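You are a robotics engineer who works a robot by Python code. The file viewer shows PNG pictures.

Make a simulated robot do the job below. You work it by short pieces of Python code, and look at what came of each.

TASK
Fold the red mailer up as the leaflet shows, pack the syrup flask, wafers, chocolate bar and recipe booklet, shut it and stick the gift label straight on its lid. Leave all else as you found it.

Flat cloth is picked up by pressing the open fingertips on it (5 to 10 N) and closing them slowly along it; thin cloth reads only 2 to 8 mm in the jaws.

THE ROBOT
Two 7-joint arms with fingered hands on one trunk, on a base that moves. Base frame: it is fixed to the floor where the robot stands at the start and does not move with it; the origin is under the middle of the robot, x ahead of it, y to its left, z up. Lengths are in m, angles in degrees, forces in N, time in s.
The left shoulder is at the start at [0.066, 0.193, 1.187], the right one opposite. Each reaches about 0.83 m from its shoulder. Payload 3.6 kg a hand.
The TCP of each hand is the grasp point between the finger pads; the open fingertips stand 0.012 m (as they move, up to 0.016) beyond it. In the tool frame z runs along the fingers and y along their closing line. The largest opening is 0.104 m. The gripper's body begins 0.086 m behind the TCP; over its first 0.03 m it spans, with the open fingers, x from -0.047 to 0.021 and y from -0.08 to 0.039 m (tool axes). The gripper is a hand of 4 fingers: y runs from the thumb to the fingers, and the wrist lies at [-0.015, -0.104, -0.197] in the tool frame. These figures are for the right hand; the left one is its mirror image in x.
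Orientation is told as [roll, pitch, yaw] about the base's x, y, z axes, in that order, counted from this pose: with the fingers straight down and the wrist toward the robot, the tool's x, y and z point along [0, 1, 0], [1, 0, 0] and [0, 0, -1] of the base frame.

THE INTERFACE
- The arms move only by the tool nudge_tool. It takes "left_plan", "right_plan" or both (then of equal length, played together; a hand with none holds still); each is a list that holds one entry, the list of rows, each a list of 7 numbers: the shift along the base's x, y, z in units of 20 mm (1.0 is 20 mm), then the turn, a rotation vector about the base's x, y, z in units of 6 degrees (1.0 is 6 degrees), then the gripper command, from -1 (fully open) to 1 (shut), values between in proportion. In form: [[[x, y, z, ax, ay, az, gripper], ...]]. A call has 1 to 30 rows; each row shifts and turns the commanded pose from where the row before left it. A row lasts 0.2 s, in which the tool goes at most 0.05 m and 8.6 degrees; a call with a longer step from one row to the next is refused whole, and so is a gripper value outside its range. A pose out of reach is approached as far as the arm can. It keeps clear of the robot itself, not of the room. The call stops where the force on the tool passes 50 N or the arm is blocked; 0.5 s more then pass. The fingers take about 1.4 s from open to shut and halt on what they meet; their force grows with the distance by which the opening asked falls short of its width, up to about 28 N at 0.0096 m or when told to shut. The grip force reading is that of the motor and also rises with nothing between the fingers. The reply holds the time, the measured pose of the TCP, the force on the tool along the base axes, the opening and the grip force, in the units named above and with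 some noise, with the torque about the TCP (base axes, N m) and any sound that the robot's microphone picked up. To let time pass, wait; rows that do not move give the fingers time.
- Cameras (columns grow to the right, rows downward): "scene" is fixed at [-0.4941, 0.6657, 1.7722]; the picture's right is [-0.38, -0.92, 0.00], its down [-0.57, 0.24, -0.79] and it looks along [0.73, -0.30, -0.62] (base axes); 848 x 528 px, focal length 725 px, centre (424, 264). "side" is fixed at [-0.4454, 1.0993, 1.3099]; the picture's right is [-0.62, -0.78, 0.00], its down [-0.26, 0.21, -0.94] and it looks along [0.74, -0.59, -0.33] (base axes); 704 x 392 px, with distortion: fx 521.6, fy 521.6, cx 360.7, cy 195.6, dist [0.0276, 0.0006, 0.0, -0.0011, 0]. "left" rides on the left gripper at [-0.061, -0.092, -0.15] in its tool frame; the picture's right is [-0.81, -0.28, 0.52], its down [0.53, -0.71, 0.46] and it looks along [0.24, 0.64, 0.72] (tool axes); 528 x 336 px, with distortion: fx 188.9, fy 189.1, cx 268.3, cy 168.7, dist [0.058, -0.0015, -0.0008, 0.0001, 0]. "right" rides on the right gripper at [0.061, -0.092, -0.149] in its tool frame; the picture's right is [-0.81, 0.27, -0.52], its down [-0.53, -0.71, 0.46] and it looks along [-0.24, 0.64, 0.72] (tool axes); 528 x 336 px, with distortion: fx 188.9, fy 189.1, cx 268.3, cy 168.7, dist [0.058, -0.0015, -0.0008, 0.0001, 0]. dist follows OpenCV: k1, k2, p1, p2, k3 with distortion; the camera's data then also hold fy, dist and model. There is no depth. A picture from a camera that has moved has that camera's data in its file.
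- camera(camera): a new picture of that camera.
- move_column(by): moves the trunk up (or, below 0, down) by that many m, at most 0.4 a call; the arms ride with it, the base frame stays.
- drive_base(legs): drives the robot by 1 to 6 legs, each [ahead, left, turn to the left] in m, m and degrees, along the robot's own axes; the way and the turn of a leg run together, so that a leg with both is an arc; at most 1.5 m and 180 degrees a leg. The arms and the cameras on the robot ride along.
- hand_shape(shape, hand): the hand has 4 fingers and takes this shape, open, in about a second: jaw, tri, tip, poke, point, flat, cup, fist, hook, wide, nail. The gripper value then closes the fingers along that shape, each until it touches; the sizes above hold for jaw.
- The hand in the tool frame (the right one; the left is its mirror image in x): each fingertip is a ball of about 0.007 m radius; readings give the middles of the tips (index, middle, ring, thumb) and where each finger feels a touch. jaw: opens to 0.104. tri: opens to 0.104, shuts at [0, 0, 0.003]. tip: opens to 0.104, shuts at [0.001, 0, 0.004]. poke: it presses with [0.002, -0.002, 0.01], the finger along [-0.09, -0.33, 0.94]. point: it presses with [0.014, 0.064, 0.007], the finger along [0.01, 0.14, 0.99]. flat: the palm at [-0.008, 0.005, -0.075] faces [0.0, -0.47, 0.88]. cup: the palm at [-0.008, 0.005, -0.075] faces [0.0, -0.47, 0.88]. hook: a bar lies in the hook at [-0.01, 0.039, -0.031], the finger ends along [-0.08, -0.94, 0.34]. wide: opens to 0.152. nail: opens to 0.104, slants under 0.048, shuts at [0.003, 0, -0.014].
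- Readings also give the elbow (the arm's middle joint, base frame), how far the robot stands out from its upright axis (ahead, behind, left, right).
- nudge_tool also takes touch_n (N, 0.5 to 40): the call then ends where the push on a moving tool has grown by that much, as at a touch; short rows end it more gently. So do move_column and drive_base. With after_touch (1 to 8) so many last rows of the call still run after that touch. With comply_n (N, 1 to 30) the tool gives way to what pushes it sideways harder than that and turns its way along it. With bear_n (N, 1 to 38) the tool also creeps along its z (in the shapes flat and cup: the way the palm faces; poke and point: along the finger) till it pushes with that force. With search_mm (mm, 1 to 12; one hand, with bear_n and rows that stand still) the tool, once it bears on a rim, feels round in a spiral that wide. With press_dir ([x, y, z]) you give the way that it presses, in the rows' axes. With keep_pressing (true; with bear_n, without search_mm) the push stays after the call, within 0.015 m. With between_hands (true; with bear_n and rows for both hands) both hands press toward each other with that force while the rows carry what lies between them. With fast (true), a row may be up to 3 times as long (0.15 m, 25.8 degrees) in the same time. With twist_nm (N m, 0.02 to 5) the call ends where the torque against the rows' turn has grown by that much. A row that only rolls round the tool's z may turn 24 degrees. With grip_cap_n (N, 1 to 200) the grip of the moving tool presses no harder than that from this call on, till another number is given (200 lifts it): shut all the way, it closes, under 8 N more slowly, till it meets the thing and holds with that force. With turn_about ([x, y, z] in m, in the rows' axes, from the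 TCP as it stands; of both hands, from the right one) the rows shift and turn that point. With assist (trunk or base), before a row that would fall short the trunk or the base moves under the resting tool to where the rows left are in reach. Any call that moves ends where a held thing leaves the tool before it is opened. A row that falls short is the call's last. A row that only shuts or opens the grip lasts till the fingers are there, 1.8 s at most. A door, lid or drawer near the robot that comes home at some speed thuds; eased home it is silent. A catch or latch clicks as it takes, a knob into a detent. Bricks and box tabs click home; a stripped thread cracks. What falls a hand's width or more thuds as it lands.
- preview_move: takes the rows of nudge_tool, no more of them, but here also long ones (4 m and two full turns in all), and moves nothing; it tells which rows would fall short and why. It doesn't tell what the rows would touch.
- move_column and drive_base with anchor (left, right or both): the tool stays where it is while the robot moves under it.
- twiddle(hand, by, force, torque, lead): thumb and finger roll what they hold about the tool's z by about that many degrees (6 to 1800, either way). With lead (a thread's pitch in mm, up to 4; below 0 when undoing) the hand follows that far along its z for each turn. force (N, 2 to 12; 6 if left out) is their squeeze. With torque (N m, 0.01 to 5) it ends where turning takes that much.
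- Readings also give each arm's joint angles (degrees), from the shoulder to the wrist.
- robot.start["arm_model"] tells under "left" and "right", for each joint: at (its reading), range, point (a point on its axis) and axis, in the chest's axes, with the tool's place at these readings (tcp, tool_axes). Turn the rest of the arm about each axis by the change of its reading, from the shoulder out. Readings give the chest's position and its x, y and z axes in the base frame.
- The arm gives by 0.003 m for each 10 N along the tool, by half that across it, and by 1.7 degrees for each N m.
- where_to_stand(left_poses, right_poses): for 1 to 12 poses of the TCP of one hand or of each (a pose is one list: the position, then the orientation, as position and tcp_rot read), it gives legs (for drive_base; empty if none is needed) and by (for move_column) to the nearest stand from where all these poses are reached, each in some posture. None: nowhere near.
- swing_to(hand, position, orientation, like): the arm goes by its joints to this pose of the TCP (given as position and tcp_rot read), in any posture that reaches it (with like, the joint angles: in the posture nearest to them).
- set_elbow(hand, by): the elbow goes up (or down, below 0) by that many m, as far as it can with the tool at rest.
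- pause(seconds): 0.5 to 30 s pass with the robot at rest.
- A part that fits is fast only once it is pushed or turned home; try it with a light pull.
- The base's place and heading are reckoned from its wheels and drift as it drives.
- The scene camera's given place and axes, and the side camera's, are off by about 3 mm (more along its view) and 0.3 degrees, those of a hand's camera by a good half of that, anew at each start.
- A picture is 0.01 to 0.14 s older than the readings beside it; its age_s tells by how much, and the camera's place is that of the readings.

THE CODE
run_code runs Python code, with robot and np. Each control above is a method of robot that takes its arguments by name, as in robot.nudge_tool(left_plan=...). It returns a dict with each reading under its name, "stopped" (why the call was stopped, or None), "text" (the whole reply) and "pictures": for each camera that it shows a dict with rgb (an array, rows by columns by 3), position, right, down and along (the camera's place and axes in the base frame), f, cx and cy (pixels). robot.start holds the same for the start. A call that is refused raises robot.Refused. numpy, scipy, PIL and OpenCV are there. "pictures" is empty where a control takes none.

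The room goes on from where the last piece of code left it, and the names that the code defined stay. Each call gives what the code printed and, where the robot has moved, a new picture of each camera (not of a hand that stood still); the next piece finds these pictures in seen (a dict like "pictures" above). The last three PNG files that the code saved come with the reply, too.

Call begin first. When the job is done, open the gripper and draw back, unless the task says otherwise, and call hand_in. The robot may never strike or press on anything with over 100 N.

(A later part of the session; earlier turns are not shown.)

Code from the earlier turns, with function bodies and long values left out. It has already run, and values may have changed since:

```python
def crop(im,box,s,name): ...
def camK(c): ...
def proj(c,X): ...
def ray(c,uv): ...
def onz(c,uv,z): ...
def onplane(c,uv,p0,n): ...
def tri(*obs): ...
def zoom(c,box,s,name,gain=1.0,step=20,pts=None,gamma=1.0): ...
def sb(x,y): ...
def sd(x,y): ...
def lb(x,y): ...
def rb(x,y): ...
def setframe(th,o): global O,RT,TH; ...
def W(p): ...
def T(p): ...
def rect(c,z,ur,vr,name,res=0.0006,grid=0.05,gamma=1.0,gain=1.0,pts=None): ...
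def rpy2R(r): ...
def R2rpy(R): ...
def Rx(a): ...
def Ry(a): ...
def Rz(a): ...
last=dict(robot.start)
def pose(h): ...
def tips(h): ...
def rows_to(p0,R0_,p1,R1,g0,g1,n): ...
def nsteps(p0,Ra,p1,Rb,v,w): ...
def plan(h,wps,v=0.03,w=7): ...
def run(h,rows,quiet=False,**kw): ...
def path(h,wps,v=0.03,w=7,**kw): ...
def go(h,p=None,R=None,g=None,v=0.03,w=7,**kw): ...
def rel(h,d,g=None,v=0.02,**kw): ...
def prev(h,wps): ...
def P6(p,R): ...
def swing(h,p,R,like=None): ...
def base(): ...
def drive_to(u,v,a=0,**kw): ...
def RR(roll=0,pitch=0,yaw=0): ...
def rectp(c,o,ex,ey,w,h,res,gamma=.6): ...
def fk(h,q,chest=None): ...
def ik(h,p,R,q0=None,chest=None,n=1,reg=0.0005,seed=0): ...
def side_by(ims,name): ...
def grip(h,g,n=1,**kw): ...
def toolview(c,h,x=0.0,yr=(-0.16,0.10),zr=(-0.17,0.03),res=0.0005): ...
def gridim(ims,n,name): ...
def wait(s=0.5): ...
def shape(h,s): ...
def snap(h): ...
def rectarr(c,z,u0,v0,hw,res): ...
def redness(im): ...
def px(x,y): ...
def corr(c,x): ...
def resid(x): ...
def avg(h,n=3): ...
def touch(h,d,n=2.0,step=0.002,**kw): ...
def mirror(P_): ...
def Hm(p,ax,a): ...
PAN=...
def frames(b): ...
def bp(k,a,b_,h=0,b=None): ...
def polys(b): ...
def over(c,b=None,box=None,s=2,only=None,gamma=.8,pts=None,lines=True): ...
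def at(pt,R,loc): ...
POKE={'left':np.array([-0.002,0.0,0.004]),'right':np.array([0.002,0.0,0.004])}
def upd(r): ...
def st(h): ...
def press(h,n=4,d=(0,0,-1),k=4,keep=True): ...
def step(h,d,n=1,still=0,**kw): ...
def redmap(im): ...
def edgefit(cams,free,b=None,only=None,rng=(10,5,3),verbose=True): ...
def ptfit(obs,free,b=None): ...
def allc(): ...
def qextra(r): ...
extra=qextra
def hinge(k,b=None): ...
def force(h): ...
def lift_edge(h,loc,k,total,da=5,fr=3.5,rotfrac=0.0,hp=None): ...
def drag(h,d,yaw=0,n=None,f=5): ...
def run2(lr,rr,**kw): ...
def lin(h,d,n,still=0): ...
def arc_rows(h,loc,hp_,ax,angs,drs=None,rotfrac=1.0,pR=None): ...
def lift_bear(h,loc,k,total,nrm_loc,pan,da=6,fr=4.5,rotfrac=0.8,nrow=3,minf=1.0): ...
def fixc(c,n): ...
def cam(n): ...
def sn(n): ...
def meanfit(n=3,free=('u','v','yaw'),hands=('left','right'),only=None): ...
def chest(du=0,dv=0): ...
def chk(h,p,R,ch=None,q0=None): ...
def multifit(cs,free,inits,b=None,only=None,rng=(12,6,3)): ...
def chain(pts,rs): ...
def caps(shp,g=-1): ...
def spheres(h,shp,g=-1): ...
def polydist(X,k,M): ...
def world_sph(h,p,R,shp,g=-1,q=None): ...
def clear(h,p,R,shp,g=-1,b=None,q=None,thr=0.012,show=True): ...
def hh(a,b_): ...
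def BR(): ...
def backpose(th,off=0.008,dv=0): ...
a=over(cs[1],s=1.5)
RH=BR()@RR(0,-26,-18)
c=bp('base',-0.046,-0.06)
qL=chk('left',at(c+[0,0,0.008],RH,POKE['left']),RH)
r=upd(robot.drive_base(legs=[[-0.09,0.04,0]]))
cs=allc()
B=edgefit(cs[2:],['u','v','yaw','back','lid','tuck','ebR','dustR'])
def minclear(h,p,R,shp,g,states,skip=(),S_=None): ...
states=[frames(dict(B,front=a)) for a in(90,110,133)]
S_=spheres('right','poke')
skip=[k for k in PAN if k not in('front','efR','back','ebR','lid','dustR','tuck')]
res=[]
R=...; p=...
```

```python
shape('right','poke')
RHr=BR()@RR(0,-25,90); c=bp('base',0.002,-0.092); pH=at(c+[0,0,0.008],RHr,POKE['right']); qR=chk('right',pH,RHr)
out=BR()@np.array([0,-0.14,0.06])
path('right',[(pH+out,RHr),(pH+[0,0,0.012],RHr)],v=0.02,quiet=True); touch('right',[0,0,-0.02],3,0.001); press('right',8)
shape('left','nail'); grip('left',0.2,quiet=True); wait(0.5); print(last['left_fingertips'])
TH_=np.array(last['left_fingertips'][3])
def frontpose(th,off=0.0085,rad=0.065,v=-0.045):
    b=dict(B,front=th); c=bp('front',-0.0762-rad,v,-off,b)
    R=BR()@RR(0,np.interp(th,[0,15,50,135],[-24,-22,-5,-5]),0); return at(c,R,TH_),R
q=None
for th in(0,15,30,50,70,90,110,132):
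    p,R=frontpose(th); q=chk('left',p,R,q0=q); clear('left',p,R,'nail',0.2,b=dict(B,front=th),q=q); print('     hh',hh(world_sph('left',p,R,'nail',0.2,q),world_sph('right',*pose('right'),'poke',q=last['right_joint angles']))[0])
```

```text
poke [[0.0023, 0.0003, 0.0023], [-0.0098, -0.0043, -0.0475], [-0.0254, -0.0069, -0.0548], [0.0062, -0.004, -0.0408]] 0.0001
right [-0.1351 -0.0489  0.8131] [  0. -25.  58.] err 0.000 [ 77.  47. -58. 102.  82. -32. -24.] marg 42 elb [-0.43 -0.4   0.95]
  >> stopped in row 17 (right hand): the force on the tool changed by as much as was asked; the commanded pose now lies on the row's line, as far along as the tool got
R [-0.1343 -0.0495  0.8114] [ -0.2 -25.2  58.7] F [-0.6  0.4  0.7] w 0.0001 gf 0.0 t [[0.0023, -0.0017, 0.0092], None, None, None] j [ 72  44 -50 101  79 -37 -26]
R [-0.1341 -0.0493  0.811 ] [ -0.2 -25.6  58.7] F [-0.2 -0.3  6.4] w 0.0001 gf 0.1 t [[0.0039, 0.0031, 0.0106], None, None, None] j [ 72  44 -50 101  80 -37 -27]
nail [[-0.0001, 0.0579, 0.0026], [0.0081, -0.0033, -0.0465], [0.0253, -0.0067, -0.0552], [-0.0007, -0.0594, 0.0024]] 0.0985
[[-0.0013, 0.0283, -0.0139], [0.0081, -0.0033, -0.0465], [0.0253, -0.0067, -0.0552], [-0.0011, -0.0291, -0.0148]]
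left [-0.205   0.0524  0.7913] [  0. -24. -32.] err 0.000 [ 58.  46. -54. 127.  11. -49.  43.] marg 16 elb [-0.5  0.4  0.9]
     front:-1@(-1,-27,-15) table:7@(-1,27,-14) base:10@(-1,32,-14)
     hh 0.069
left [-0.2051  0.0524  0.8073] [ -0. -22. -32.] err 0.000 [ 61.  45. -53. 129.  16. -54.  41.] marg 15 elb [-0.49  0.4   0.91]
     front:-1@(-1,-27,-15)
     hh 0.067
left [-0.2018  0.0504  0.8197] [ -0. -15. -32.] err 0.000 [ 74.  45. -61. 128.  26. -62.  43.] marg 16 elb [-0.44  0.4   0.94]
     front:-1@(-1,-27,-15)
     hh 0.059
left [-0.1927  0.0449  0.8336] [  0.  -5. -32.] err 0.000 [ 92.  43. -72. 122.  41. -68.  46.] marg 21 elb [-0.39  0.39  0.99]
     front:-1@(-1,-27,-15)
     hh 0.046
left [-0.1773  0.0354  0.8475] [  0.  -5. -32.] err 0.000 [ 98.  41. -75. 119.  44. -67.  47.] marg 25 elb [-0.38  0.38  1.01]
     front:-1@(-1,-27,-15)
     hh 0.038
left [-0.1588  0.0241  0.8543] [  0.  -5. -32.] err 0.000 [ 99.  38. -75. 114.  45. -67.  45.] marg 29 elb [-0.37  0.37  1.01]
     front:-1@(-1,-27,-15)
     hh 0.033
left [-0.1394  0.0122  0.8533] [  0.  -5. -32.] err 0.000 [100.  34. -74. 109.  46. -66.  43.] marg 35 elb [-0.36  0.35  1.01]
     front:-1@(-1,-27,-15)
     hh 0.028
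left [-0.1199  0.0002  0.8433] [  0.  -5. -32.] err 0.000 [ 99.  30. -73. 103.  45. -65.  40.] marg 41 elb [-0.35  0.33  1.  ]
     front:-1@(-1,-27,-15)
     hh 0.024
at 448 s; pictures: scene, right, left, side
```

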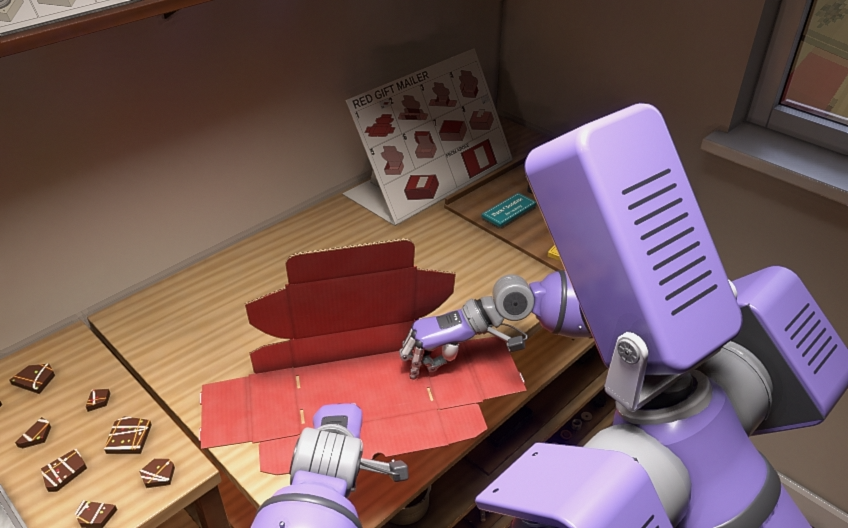

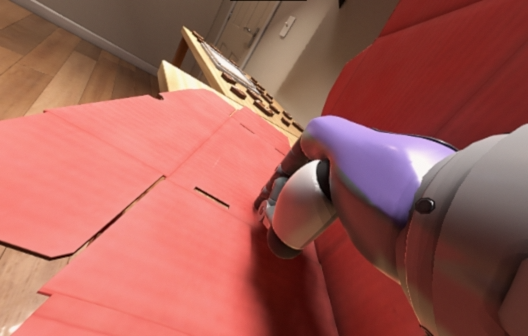

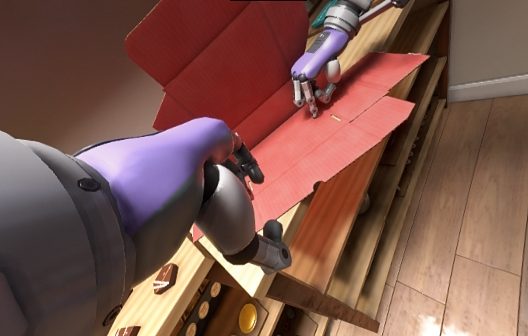

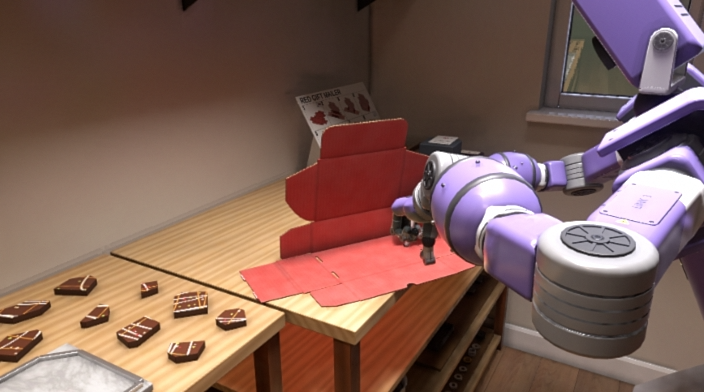

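```python
p,R=frontpose(0,0.0125,0.095); clear('left',p,R,'nail',0.2)
path('left',[(p+[0,0,0.05],R)],v=0.025,quiet=True); path('left',[(p,R)],v=0.012)
path('left',[frontpose(0,0.0125,0.065)],v=0.008)
path('left',[frontpose(t) for t in(5,10,15,20,25,30)],v=0.006); wait(0.5); st('left'); st('right')
cs=allc(); B=multifit(cs,['u','v','yaw','front'],[dict(front=28)]); over(cs[1],s=2.5).save('a.png')
```

```text
front:1@(-1,27,-14) table:9@(-1,32,-14)
L [-0.2292  0.0685  0.7868] [  0.  -24.1 -32. ] F [ 0.5 -1.3  1.3] w 0.0417 gf 0.1 t [[-0.0052, 0.0247, -0.0055], None, None, None] j [ 59  53 -60 131   5 -47  52]
L [-0.207   0.052   0.7883] [ -0.1 -24.  -31.4] F [-0.1  0.3 -0.5] w 0.0415 gf 0.0 t  j [ 63  48 -61 127   7 -48  50]
L [-0.2007  0.0503  0.8163] [  0.2 -15.5 -31.7] F [ 0.1  1.7 -4.3] w 0.0429 gf 0.2 t [None, None, None, [-0.0011, -0.0247, -0.02]] j [ 76  46 -63 127  24 -60  45]
L [-0.2006  0.0502  0.8167] [  0.3 -15.5 -31.7] F [-0.5  1.8 -3.8] w 0.0429 gf 0.0 t [None, None, None, [-0.0017, -0.0243, -0.0202]] j [ 76  46 -63 128  24 -60  45]
R [-0.1338 -0.0494  0.8159] [ -0.2 -25.5  58.5] F [-0.7 -0.4  9.3] w 0.0001 gf 0.0 t [[0.0053, -0.0051, 0.0086], None, None, None] j [ 72  44 -50 102  79 -37 -26]
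fit {'u': -0.0812, 'v': 0.0273, 'yaw': -31.7, 'front': 23.0} n [81, 63, 180, 146] med 1.15
at 456 s; pictures: scene, right, left, side, a.png
```

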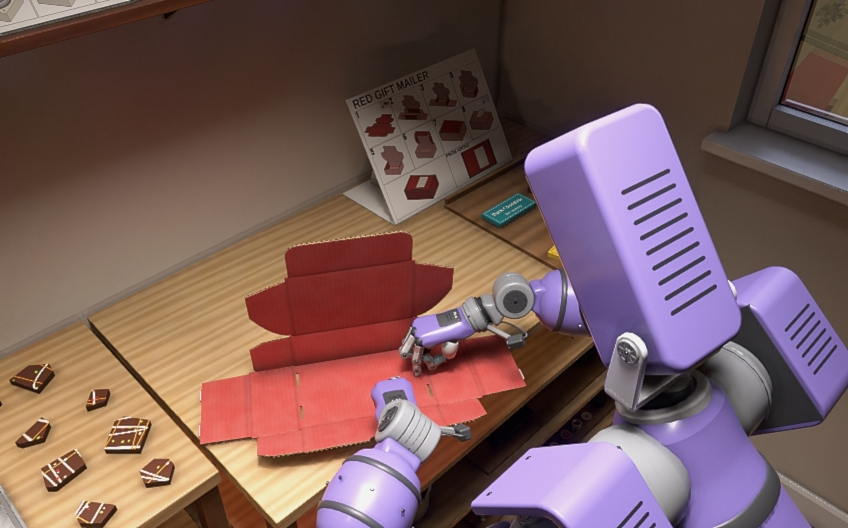

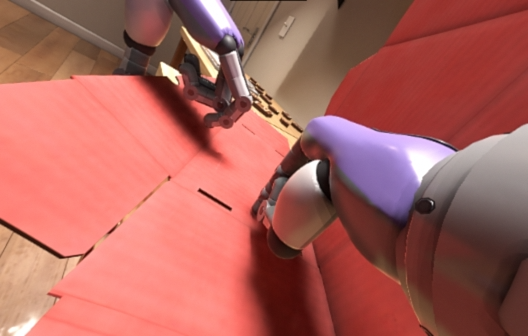

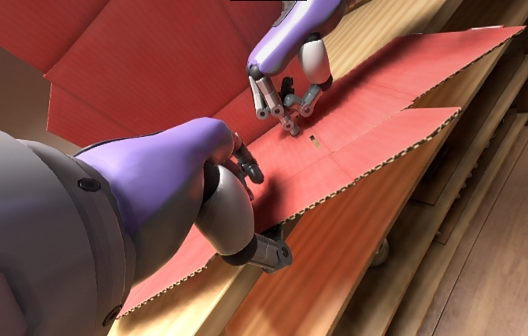

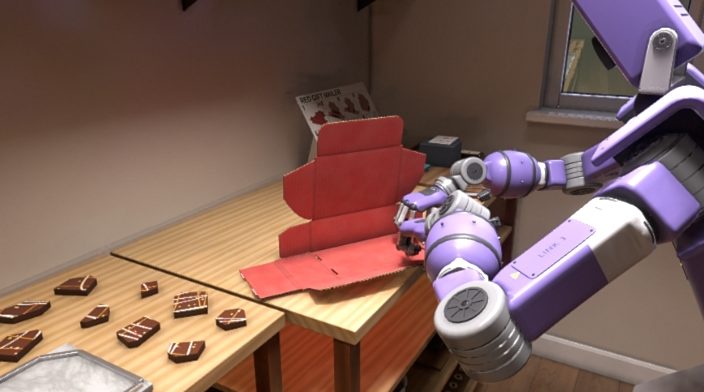

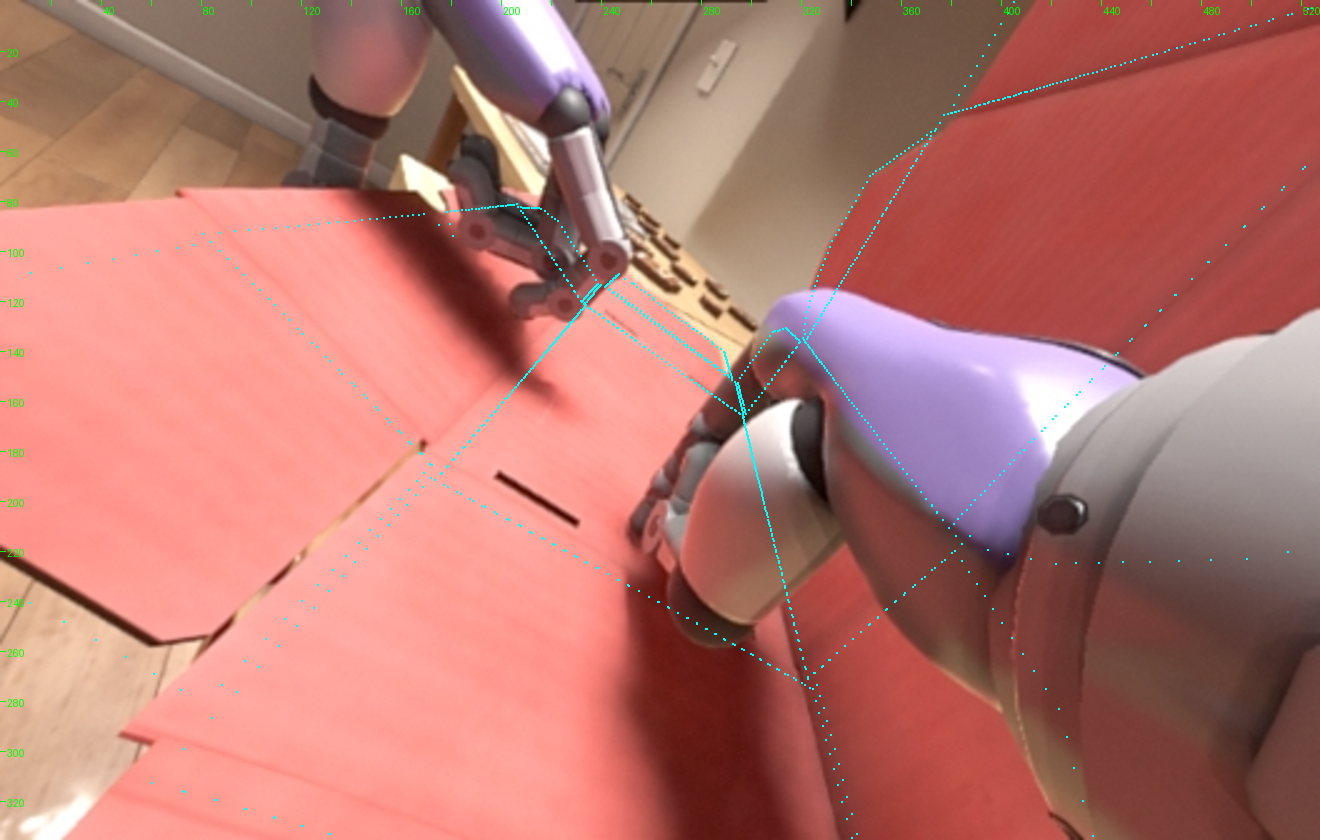

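```python
press('right',12,k=6); print(last['right_fingertips'][0])
cs=allc(); Bt=multifit(cs,['u','v','yaw','front','pitch','dz'],[dict(u=-0.089,v=0.033,front=25,pitch=2,dz=0.003)])
B.update(u=Bt['u'],v=Bt['v'],yaw=Bt['yaw'])
path('left',[frontpose(t) for t in(35,40,45,50,55,60)],v=0.006); wait(0.5); st('left'); st('right')
cs=allc(); Bt=multifit(cs,['u','v','yaw','front','pitch','dz'],[dict(front=57,pitch=0,dz=0.0)]); over(cs[1],Bt,s=2.5).save('a.png')
```

```text
R [-0.1338 -0.0485  0.8144] [ -0.2 -25.5  58.5] F [-2.  -1.2 10.6] w 0.0001 gf 0.0 t [[0.0057, -0.0041, 0.0076], None, None, None] j [ 72  44 -50 101  80 -37 -26]
[0.0029, -0.0053, -0.0004]
fit {'u': -0.0868, 'v': 0.0311, 'yaw': -31.4, 'front': 22.6, 'pitch': 1.7, 'dz': 0.0029} n [87, 76, 186, 153] med 0.58
L [-0.1826  0.039   0.8427] [ -0.3  -4.4 -31.7] F [-2.6  3.  -2.5] w 0.0425 gf 0.1 t [None, None, None, [-0.004, -0.0239, -0.0179]] j [ 87  38 -63 120  41 -73  40]
L [-0.1826  0.039   0.8431] [ -0.3  -4.4 -31.7] F [-1.7  2.8 -3.2] w 0.0425 gf 0.0 t [None, None, None, [-0.0041, -0.0238, -0.0176]] j [ 87  38 -63 120  41 -73  40]
R [-0.1331 -0.0489  0.8123] [ -0.3 -25.5  58.5] F [-0.1 -2.2  9.7] w 0.0001 gf 0.0 t [[0.006, -0.0031, 0.0095], None, None, None] j [ 72  44 -50 101  79 -37 -26]
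fit {'u': -0.0821, 'v': 0.03, 'yaw': -32.5, 'front': 54.7, 'pitch': 0.4, 'dz': 0.0007} n [104, 75, 203, 164] med 0.55
at 460 s; pictures: scene, right, left, side, a.png
```

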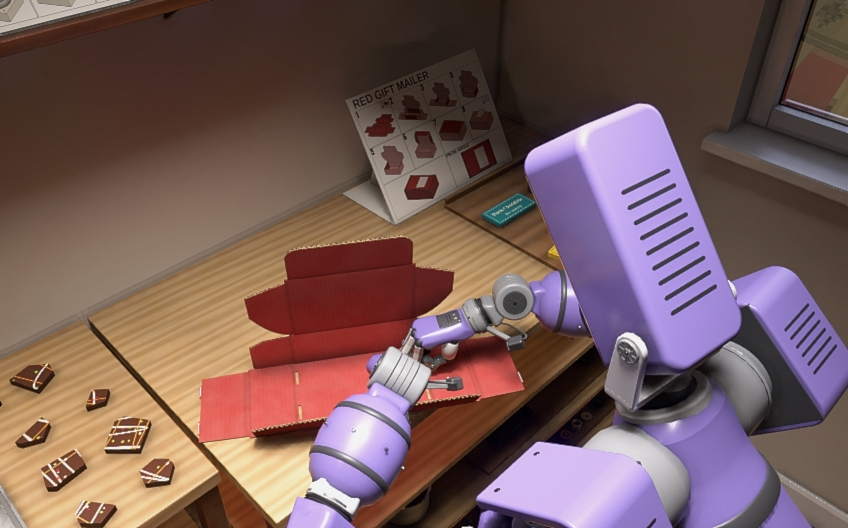

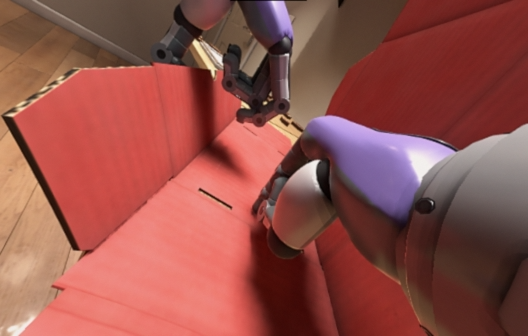

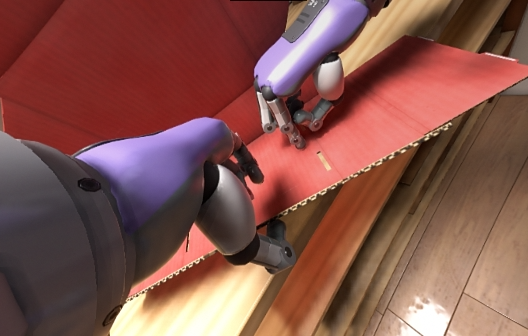

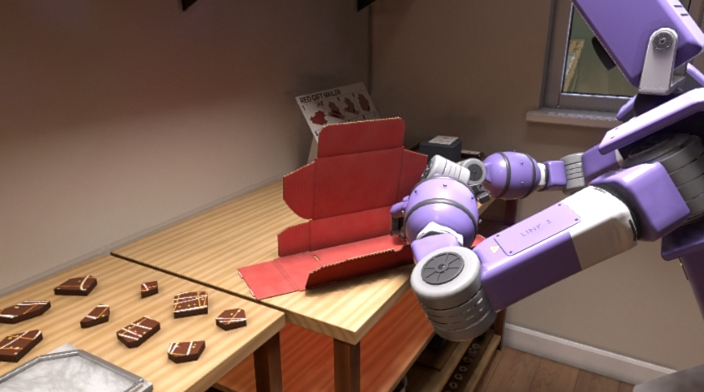

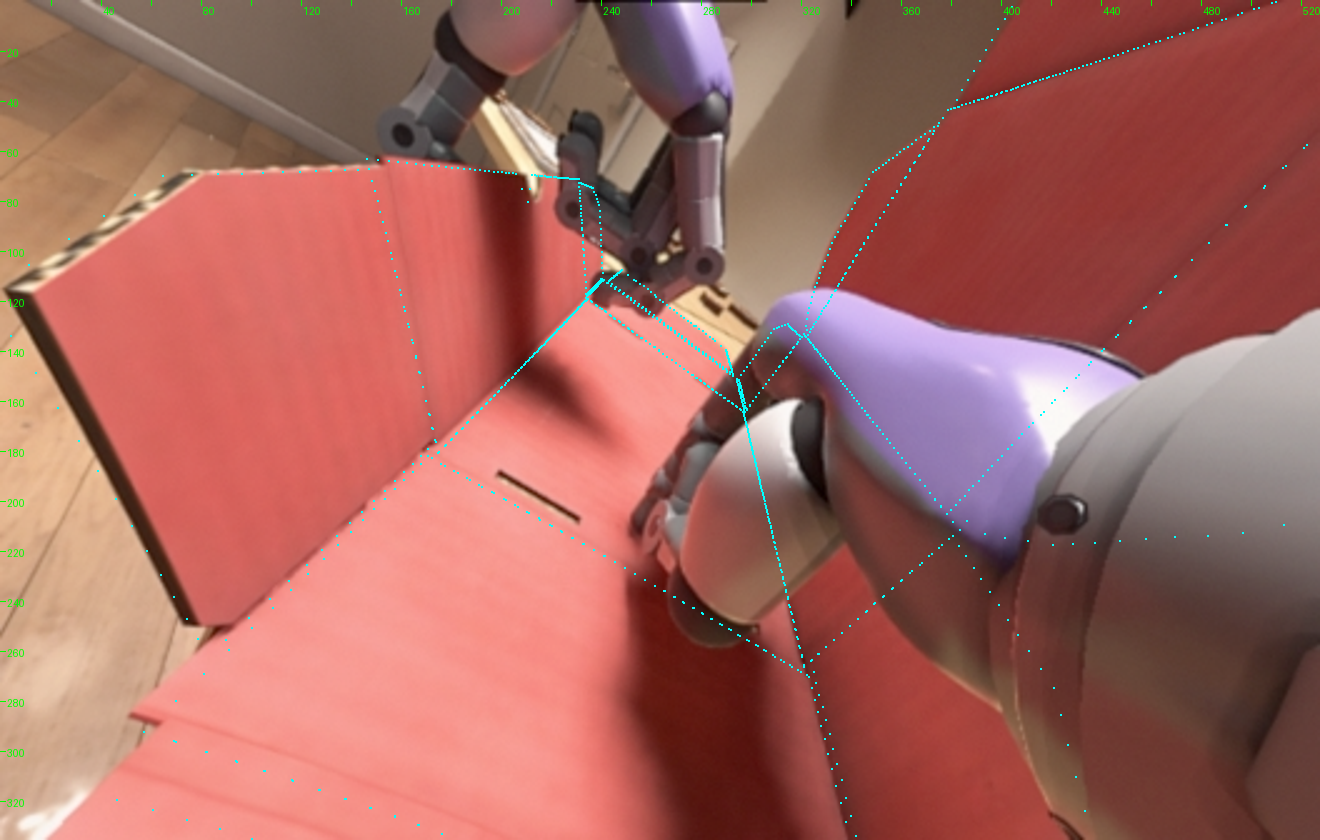

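```python
B.update(u=Bt['u'],v=Bt['v'],yaw=Bt['yaw'])
path('left',[frontpose(t) for t in(62,70,78,86)],v=0.007); 
cs=allc(); B=multifit(cs,['u','v','yaw','front'],[dict(front=82)])
path('left',[frontpose(t) for t in(75,60,45)],v=0.008); 
c=bp('base',0.018,-0.085); RHr=BR()@Ry(-8)@RR(0,-25,90); pH=at(c+[0,0,0.008],RHr,POKE['right']); clear('right',pH,RHr,'poke',b=dict(B,front=133),thr=0.02)
step('right',[0,0,0.012],2); go('right',pH+[0,0,0.01],RHr,v=0.01,quiet=True); touch('right',[0,0,-0.02],3,0.001); press('right',10)
cs=allc(); B=multifit(cs,['u','v','yaw','front'],[dict(front=47)])
path('left',[frontpose(t,v=-0.05) for t in(60,75,88,96,104,112,120,128)],v=0.008); st('right')
cs=allc(); B=multifit(cs,['u','v','yaw','front'],[dict(front=122)]); over(cs[1],s=2.5).save('a.png')
```

```text
L [-0.1566  0.025   0.8538] [  0.1  -5.3 -32.3] F [-3.5  2.5 -2.4] w 0.0425 gf 0.1 t [None, None, None, [-0.0036, -0.0226, -0.0141]] j [ 89  35 -62 114  43 -72  37]
fit {'u': -0.0798, 'v': 0.0304, 'yaw': -33.9, 'front': 83.0} n [148, 102, 213, 192] med 0.53
L [-0.1835  0.0471  0.8297] [ -0.1  -7.  -33.6] F [ 0.2  0.1 -0.5] w 0.0426 gf 0.0 t  j [ 83  41 -62 120  40 -67  37]
     base:0@(2,0,4) table:2@(2,0,4) lid:11@(-30,27,-81) dustR:11@(-29,19,-85) sideR:14@(8,-24,-26) efR:18@(4,-34,-69)
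R [-0.1334 -0.0496  0.8169] [ -0.3 -25.2  58.6] F [ 0.3 -0.1  0.4] w 0.0001 gf 0.2 t  j [ 72  44 -50 102  79 -38 -25]
  >> stopped in row 15 (right hand): the force on the tool changed by as much as was asked; the commanded pose now lies on the row's line, as far along as the tool got
R [-0.1124 -0.0513  0.8128] [ -8.7 -24.8  59.5] F [0.1 0.4 2.2] w 0.0001 gf 0.1 t [[0.0037, 0.0003, 0.0101], None, None, None] j [ 72  42 -50 102  67 -36 -21]
R [-0.1131 -0.0499  0.8115] [ -8.8 -25.2  59.5] F [-0.8 -1.3  7.4] w 0.0001 gf 0.1 t [[0.0038, 0.0036, 0.0116], None, None, None] j [ 72  42 -50 102  67 -35 -22]
fit {'u': -0.0789, 'v': 0.03, 'yaw': -33.9, 'front': 50.4} n [121, 89, 227, 150] med 0.89
L [-0.1166 -0.0035  0.8472] [  0.1  -4.8 -34.4] F [-3.5  3.   1.4] w 0.0426 gf 0.1 t [None, None, None, [0.0004, -0.0224, -0.0066]] j [ 92  27 -63 101  44 -69  30]
R [-0.1117 -0.0517  0.8114] [ -9.1 -25.3  59.6] F [ 2.4 -1.2  9.5] w 0.0001 gf 0.0 t [[0.0054, 0.0025, 0.0095], None, None, None] j [ 72  42 -50 101  67 -35 -22]
fit {'u': -0.0795, 'v': 0.0312, 'yaw': -34.7, 'front': 129.3} n [80, 162, 183, 170] med 0.53
at 475 s; pictures: scene, right, left, side, a.png
```

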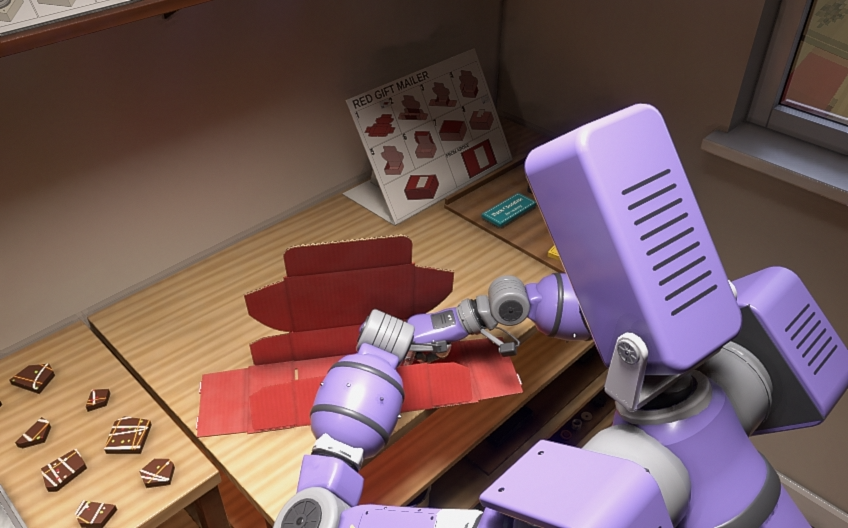

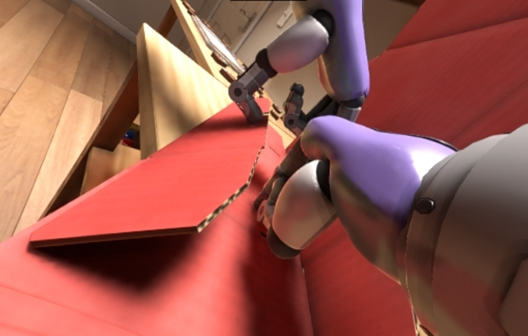

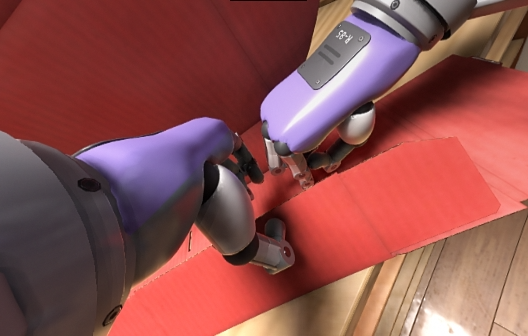

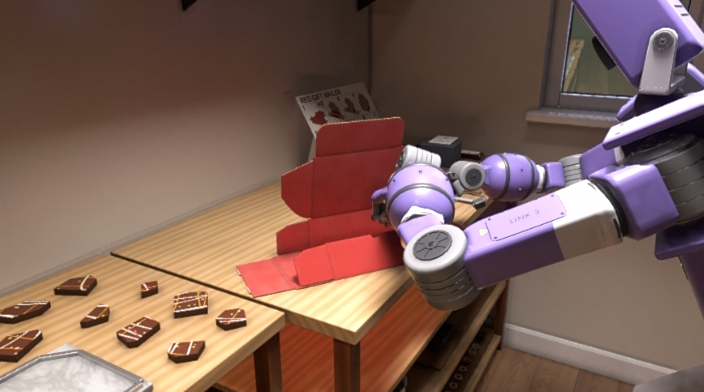

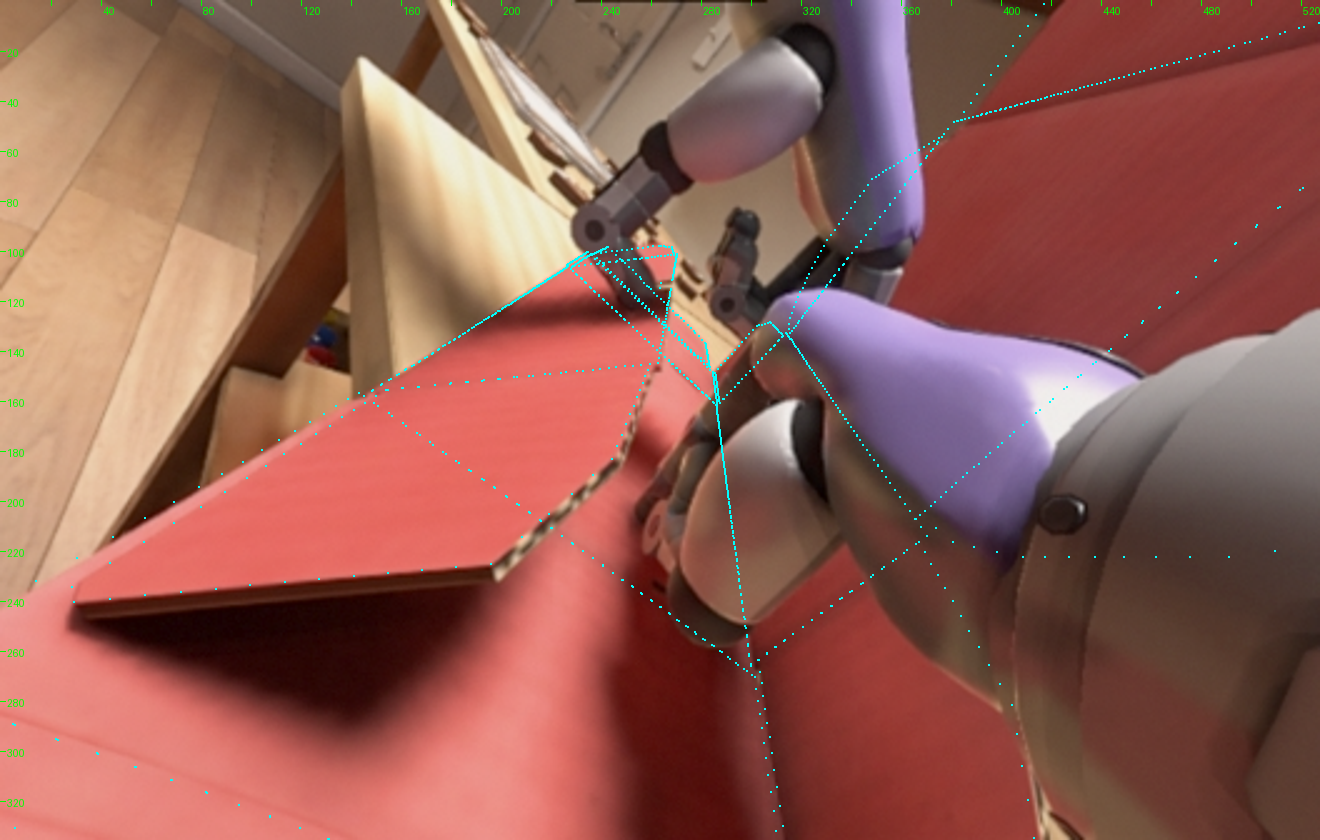

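```python
path('left',[frontpose(t,v=-0.05) for t in(120,110,100,90,80,75)],v=0.008); wait(1.5)
cs=allc(); B=multifit(cs,['u','v','yaw','front','back','lid'],[dict(front=90)]); over(cs[1],s=2.5).save('a.png')
```

```text
L [-0.1651  0.0318  0.8494] [ -0.   -5.1 -34.5] F [-0.4 -0.7 -0.5] w 0.0427 gf 0.0 t  j [ 88  37 -62 115  44 -71  35]
fit {'u': -0.0785, 'v': 0.0305, 'yaw': -34.6, 'front': 84.3, 'back': 94.7, 'lid': 5.9} n [137, 93, 211, 209] med 0.51
at 479 s; pictures: scene, left, side, a.png
```

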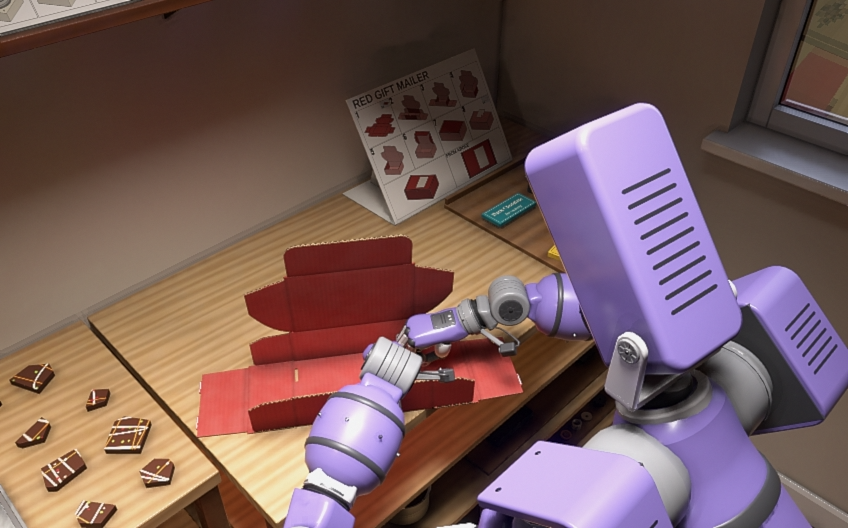

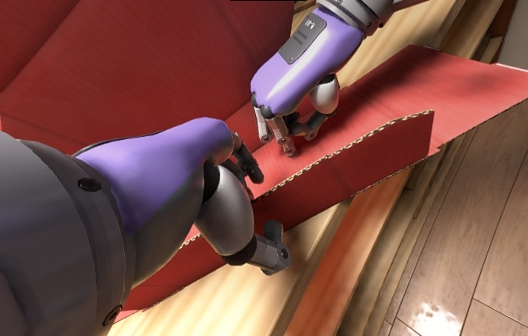

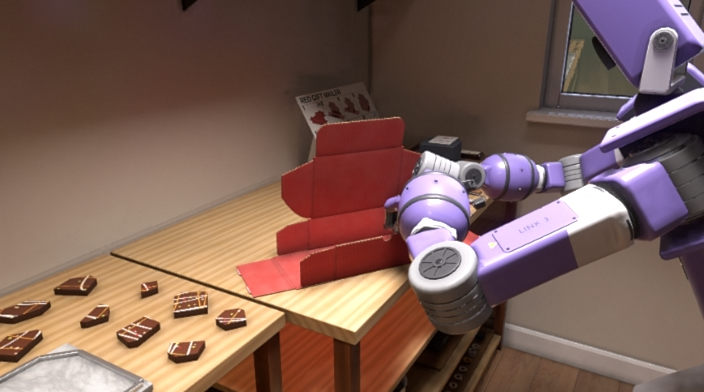

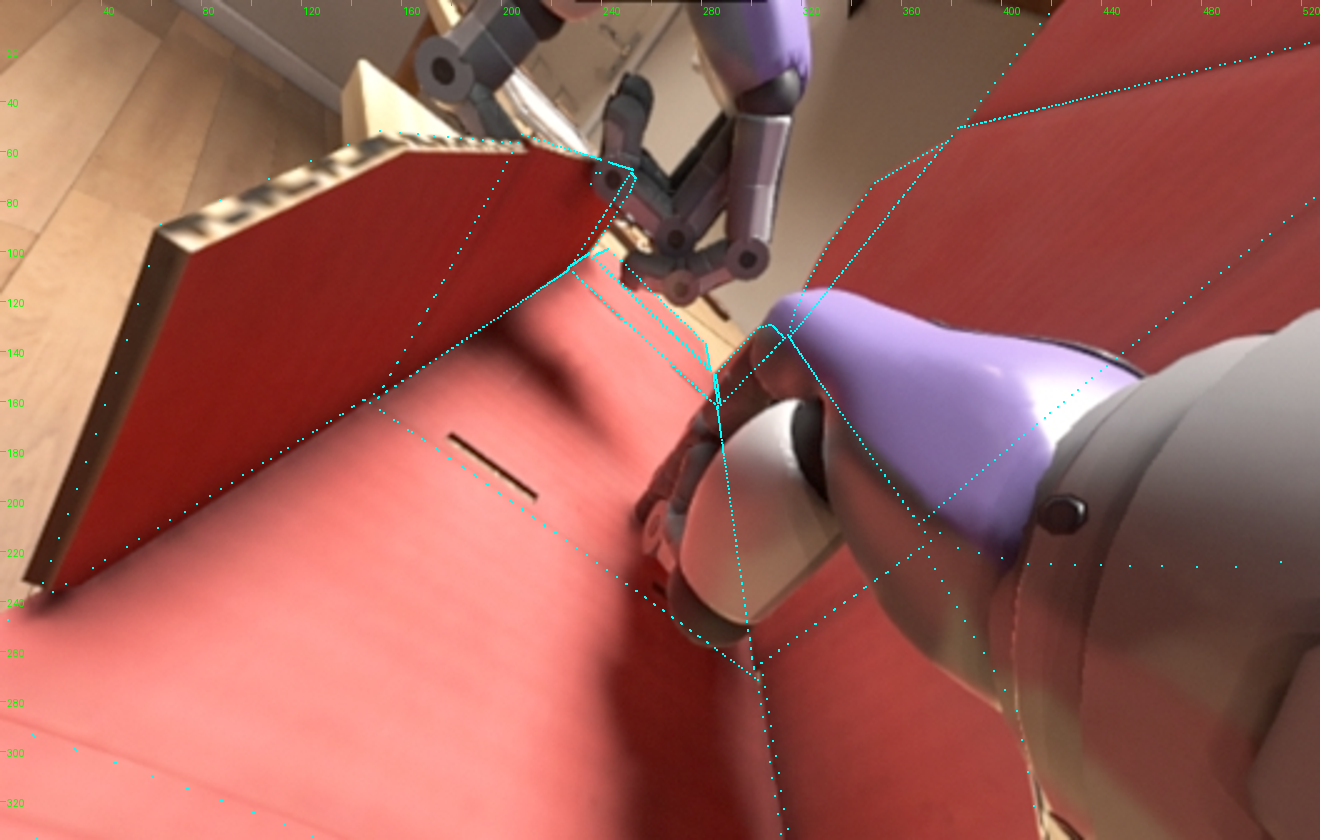

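```python
path('left',[frontpose(t,v=-0.05) for t in(88,100,110,120,128,132,135.5)],v=0.008); st('right')
cs=allc(); B=multifit(cs,['u','v','yaw','front'],[dict(front=135)])
path('left',[frontpose(t,v=-0.05) for t in(125,115,105,95,85,78)],v=0.008); wait(1.5)
cs=allc(); B=multifit(cs,['u','v','yaw','front','back','lid'],[dict(front=90)])
```

```text
L [-0.1117 -0.0065  0.8429] [  0.   -5.1 -34.4] F [-5.8  3.8  2.8] w 0.0421 gf 0.0 t [None, None, None, [0.001, -0.0231, -0.007]] j [ 91  26 -63  99  44 -68  30]
R [-0.1122 -0.0518  0.8118] [ -9.  -25.3  59.6] F [ 1.  -0.1  9. ] w 0.0001 gf 0.1 t [[0.0058, 0.0042, 0.0106], None, None, None] j [ 72  42 -50 101  67 -35 -22]
fit {'u': -0.0793, 'v': 0.0309, 'yaw': -34.7, 'front': 131.7} n [68, 143, 189, 173] med 0.51
L [-0.1618  0.0293  0.8495] [  0.   -5.2 -34.8] F [-0.4  1.   0. ] w 0.0417 gf 0.1 t  j [ 89  36 -62 114  44 -70  34]
fit {'u': -0.0781, 'v': 0.0303, 'yaw': -34.7, 'front': 88.0, 'back': 94.6, 'lid': 6.1} n [131, 98, 199, 184] med 0.48
at 487 s; pictures: scene, left, side
```

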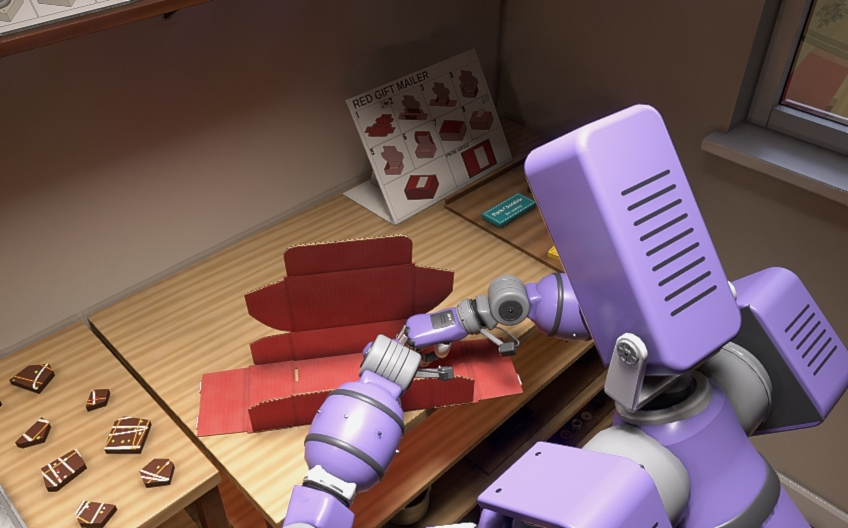

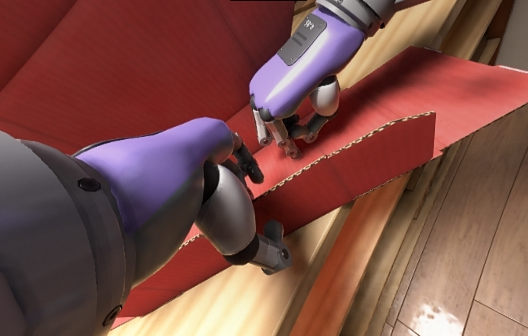

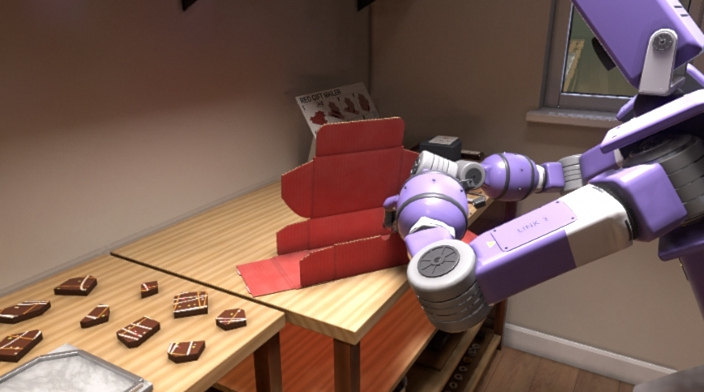

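```python
p,R=pose('right'); path('right',[(p+[0,0,0.02],R),(p+BR()@[0,-0.15,0.07],R)],v=0.02)
rel('left',[0,0,0.08],quiet=True)
RP=BR()@RR(0,0,0); go('left',bp('base',-0.085,0.05,0.125),RP,quiet=True)
shape('left','jaw'); grip('left',0.3,quiet=True); wait(0.5); print(last['left_fingertips'])
cs=allc(); B=edgefit(cs,['u','v','yaw','front'])
c=bp('front',-0.0762-0.055,0.05); RP=BR()@RR(0,0,0); q=chk('left',c,RP); clear('left',c,RP,'jaw',0.3,q=q,thr=0.03)
path('left',[(c+[0,0,0.05],RP),(c,RP)],v=0.012)
over(cam('right'),s=2.5).save('a.png')
```

```text
R [-0.1987 -0.1741  0.877 ] [ -8.7 -24.7  59.7] F [-0.4 -0.7  0.2] w 0.0001 gf 0.0 t  j [ 60  74 -38 121  94 -29 -33]
jaw [[-0.0058, 0.0592, 0.0027], [0.0112, 0.0589, 0.0024], [0.0267, 0.06, -0.0006], [0.0003, -0.06, 0.0018]] 0.1012
[[-0.0064, 0.0248, 0.0041], [0.0115, 0.0255, 0.0037], [0.0265, 0.0264, 0.0], [0.0008, -0.0273, 0.0029]]
fit {'u': -0.078, 'v': 0.0303, 'yaw': -34.7, 'front': 87.6} n [216, 191, 226, 158] med 0.49
left [-0.114   0.1161  0.8565] [  0.   0. -35.] err 0.000 [ 99.  45. -68. 102.  63. -63.  20.] marg 41 elb [-0.39  0.4   1.02]
     front:16@(0,-25,3)
L [-0.1141  0.1161  0.8574] [ -0.3   0.  -34.5] F [0.2 0.2 0.2] w 0.0376 gf 0.1 t  j [ 91  42 -57 102  60 -70  17]
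at 498 s; pictures: scene, right, left, side, a.png
```

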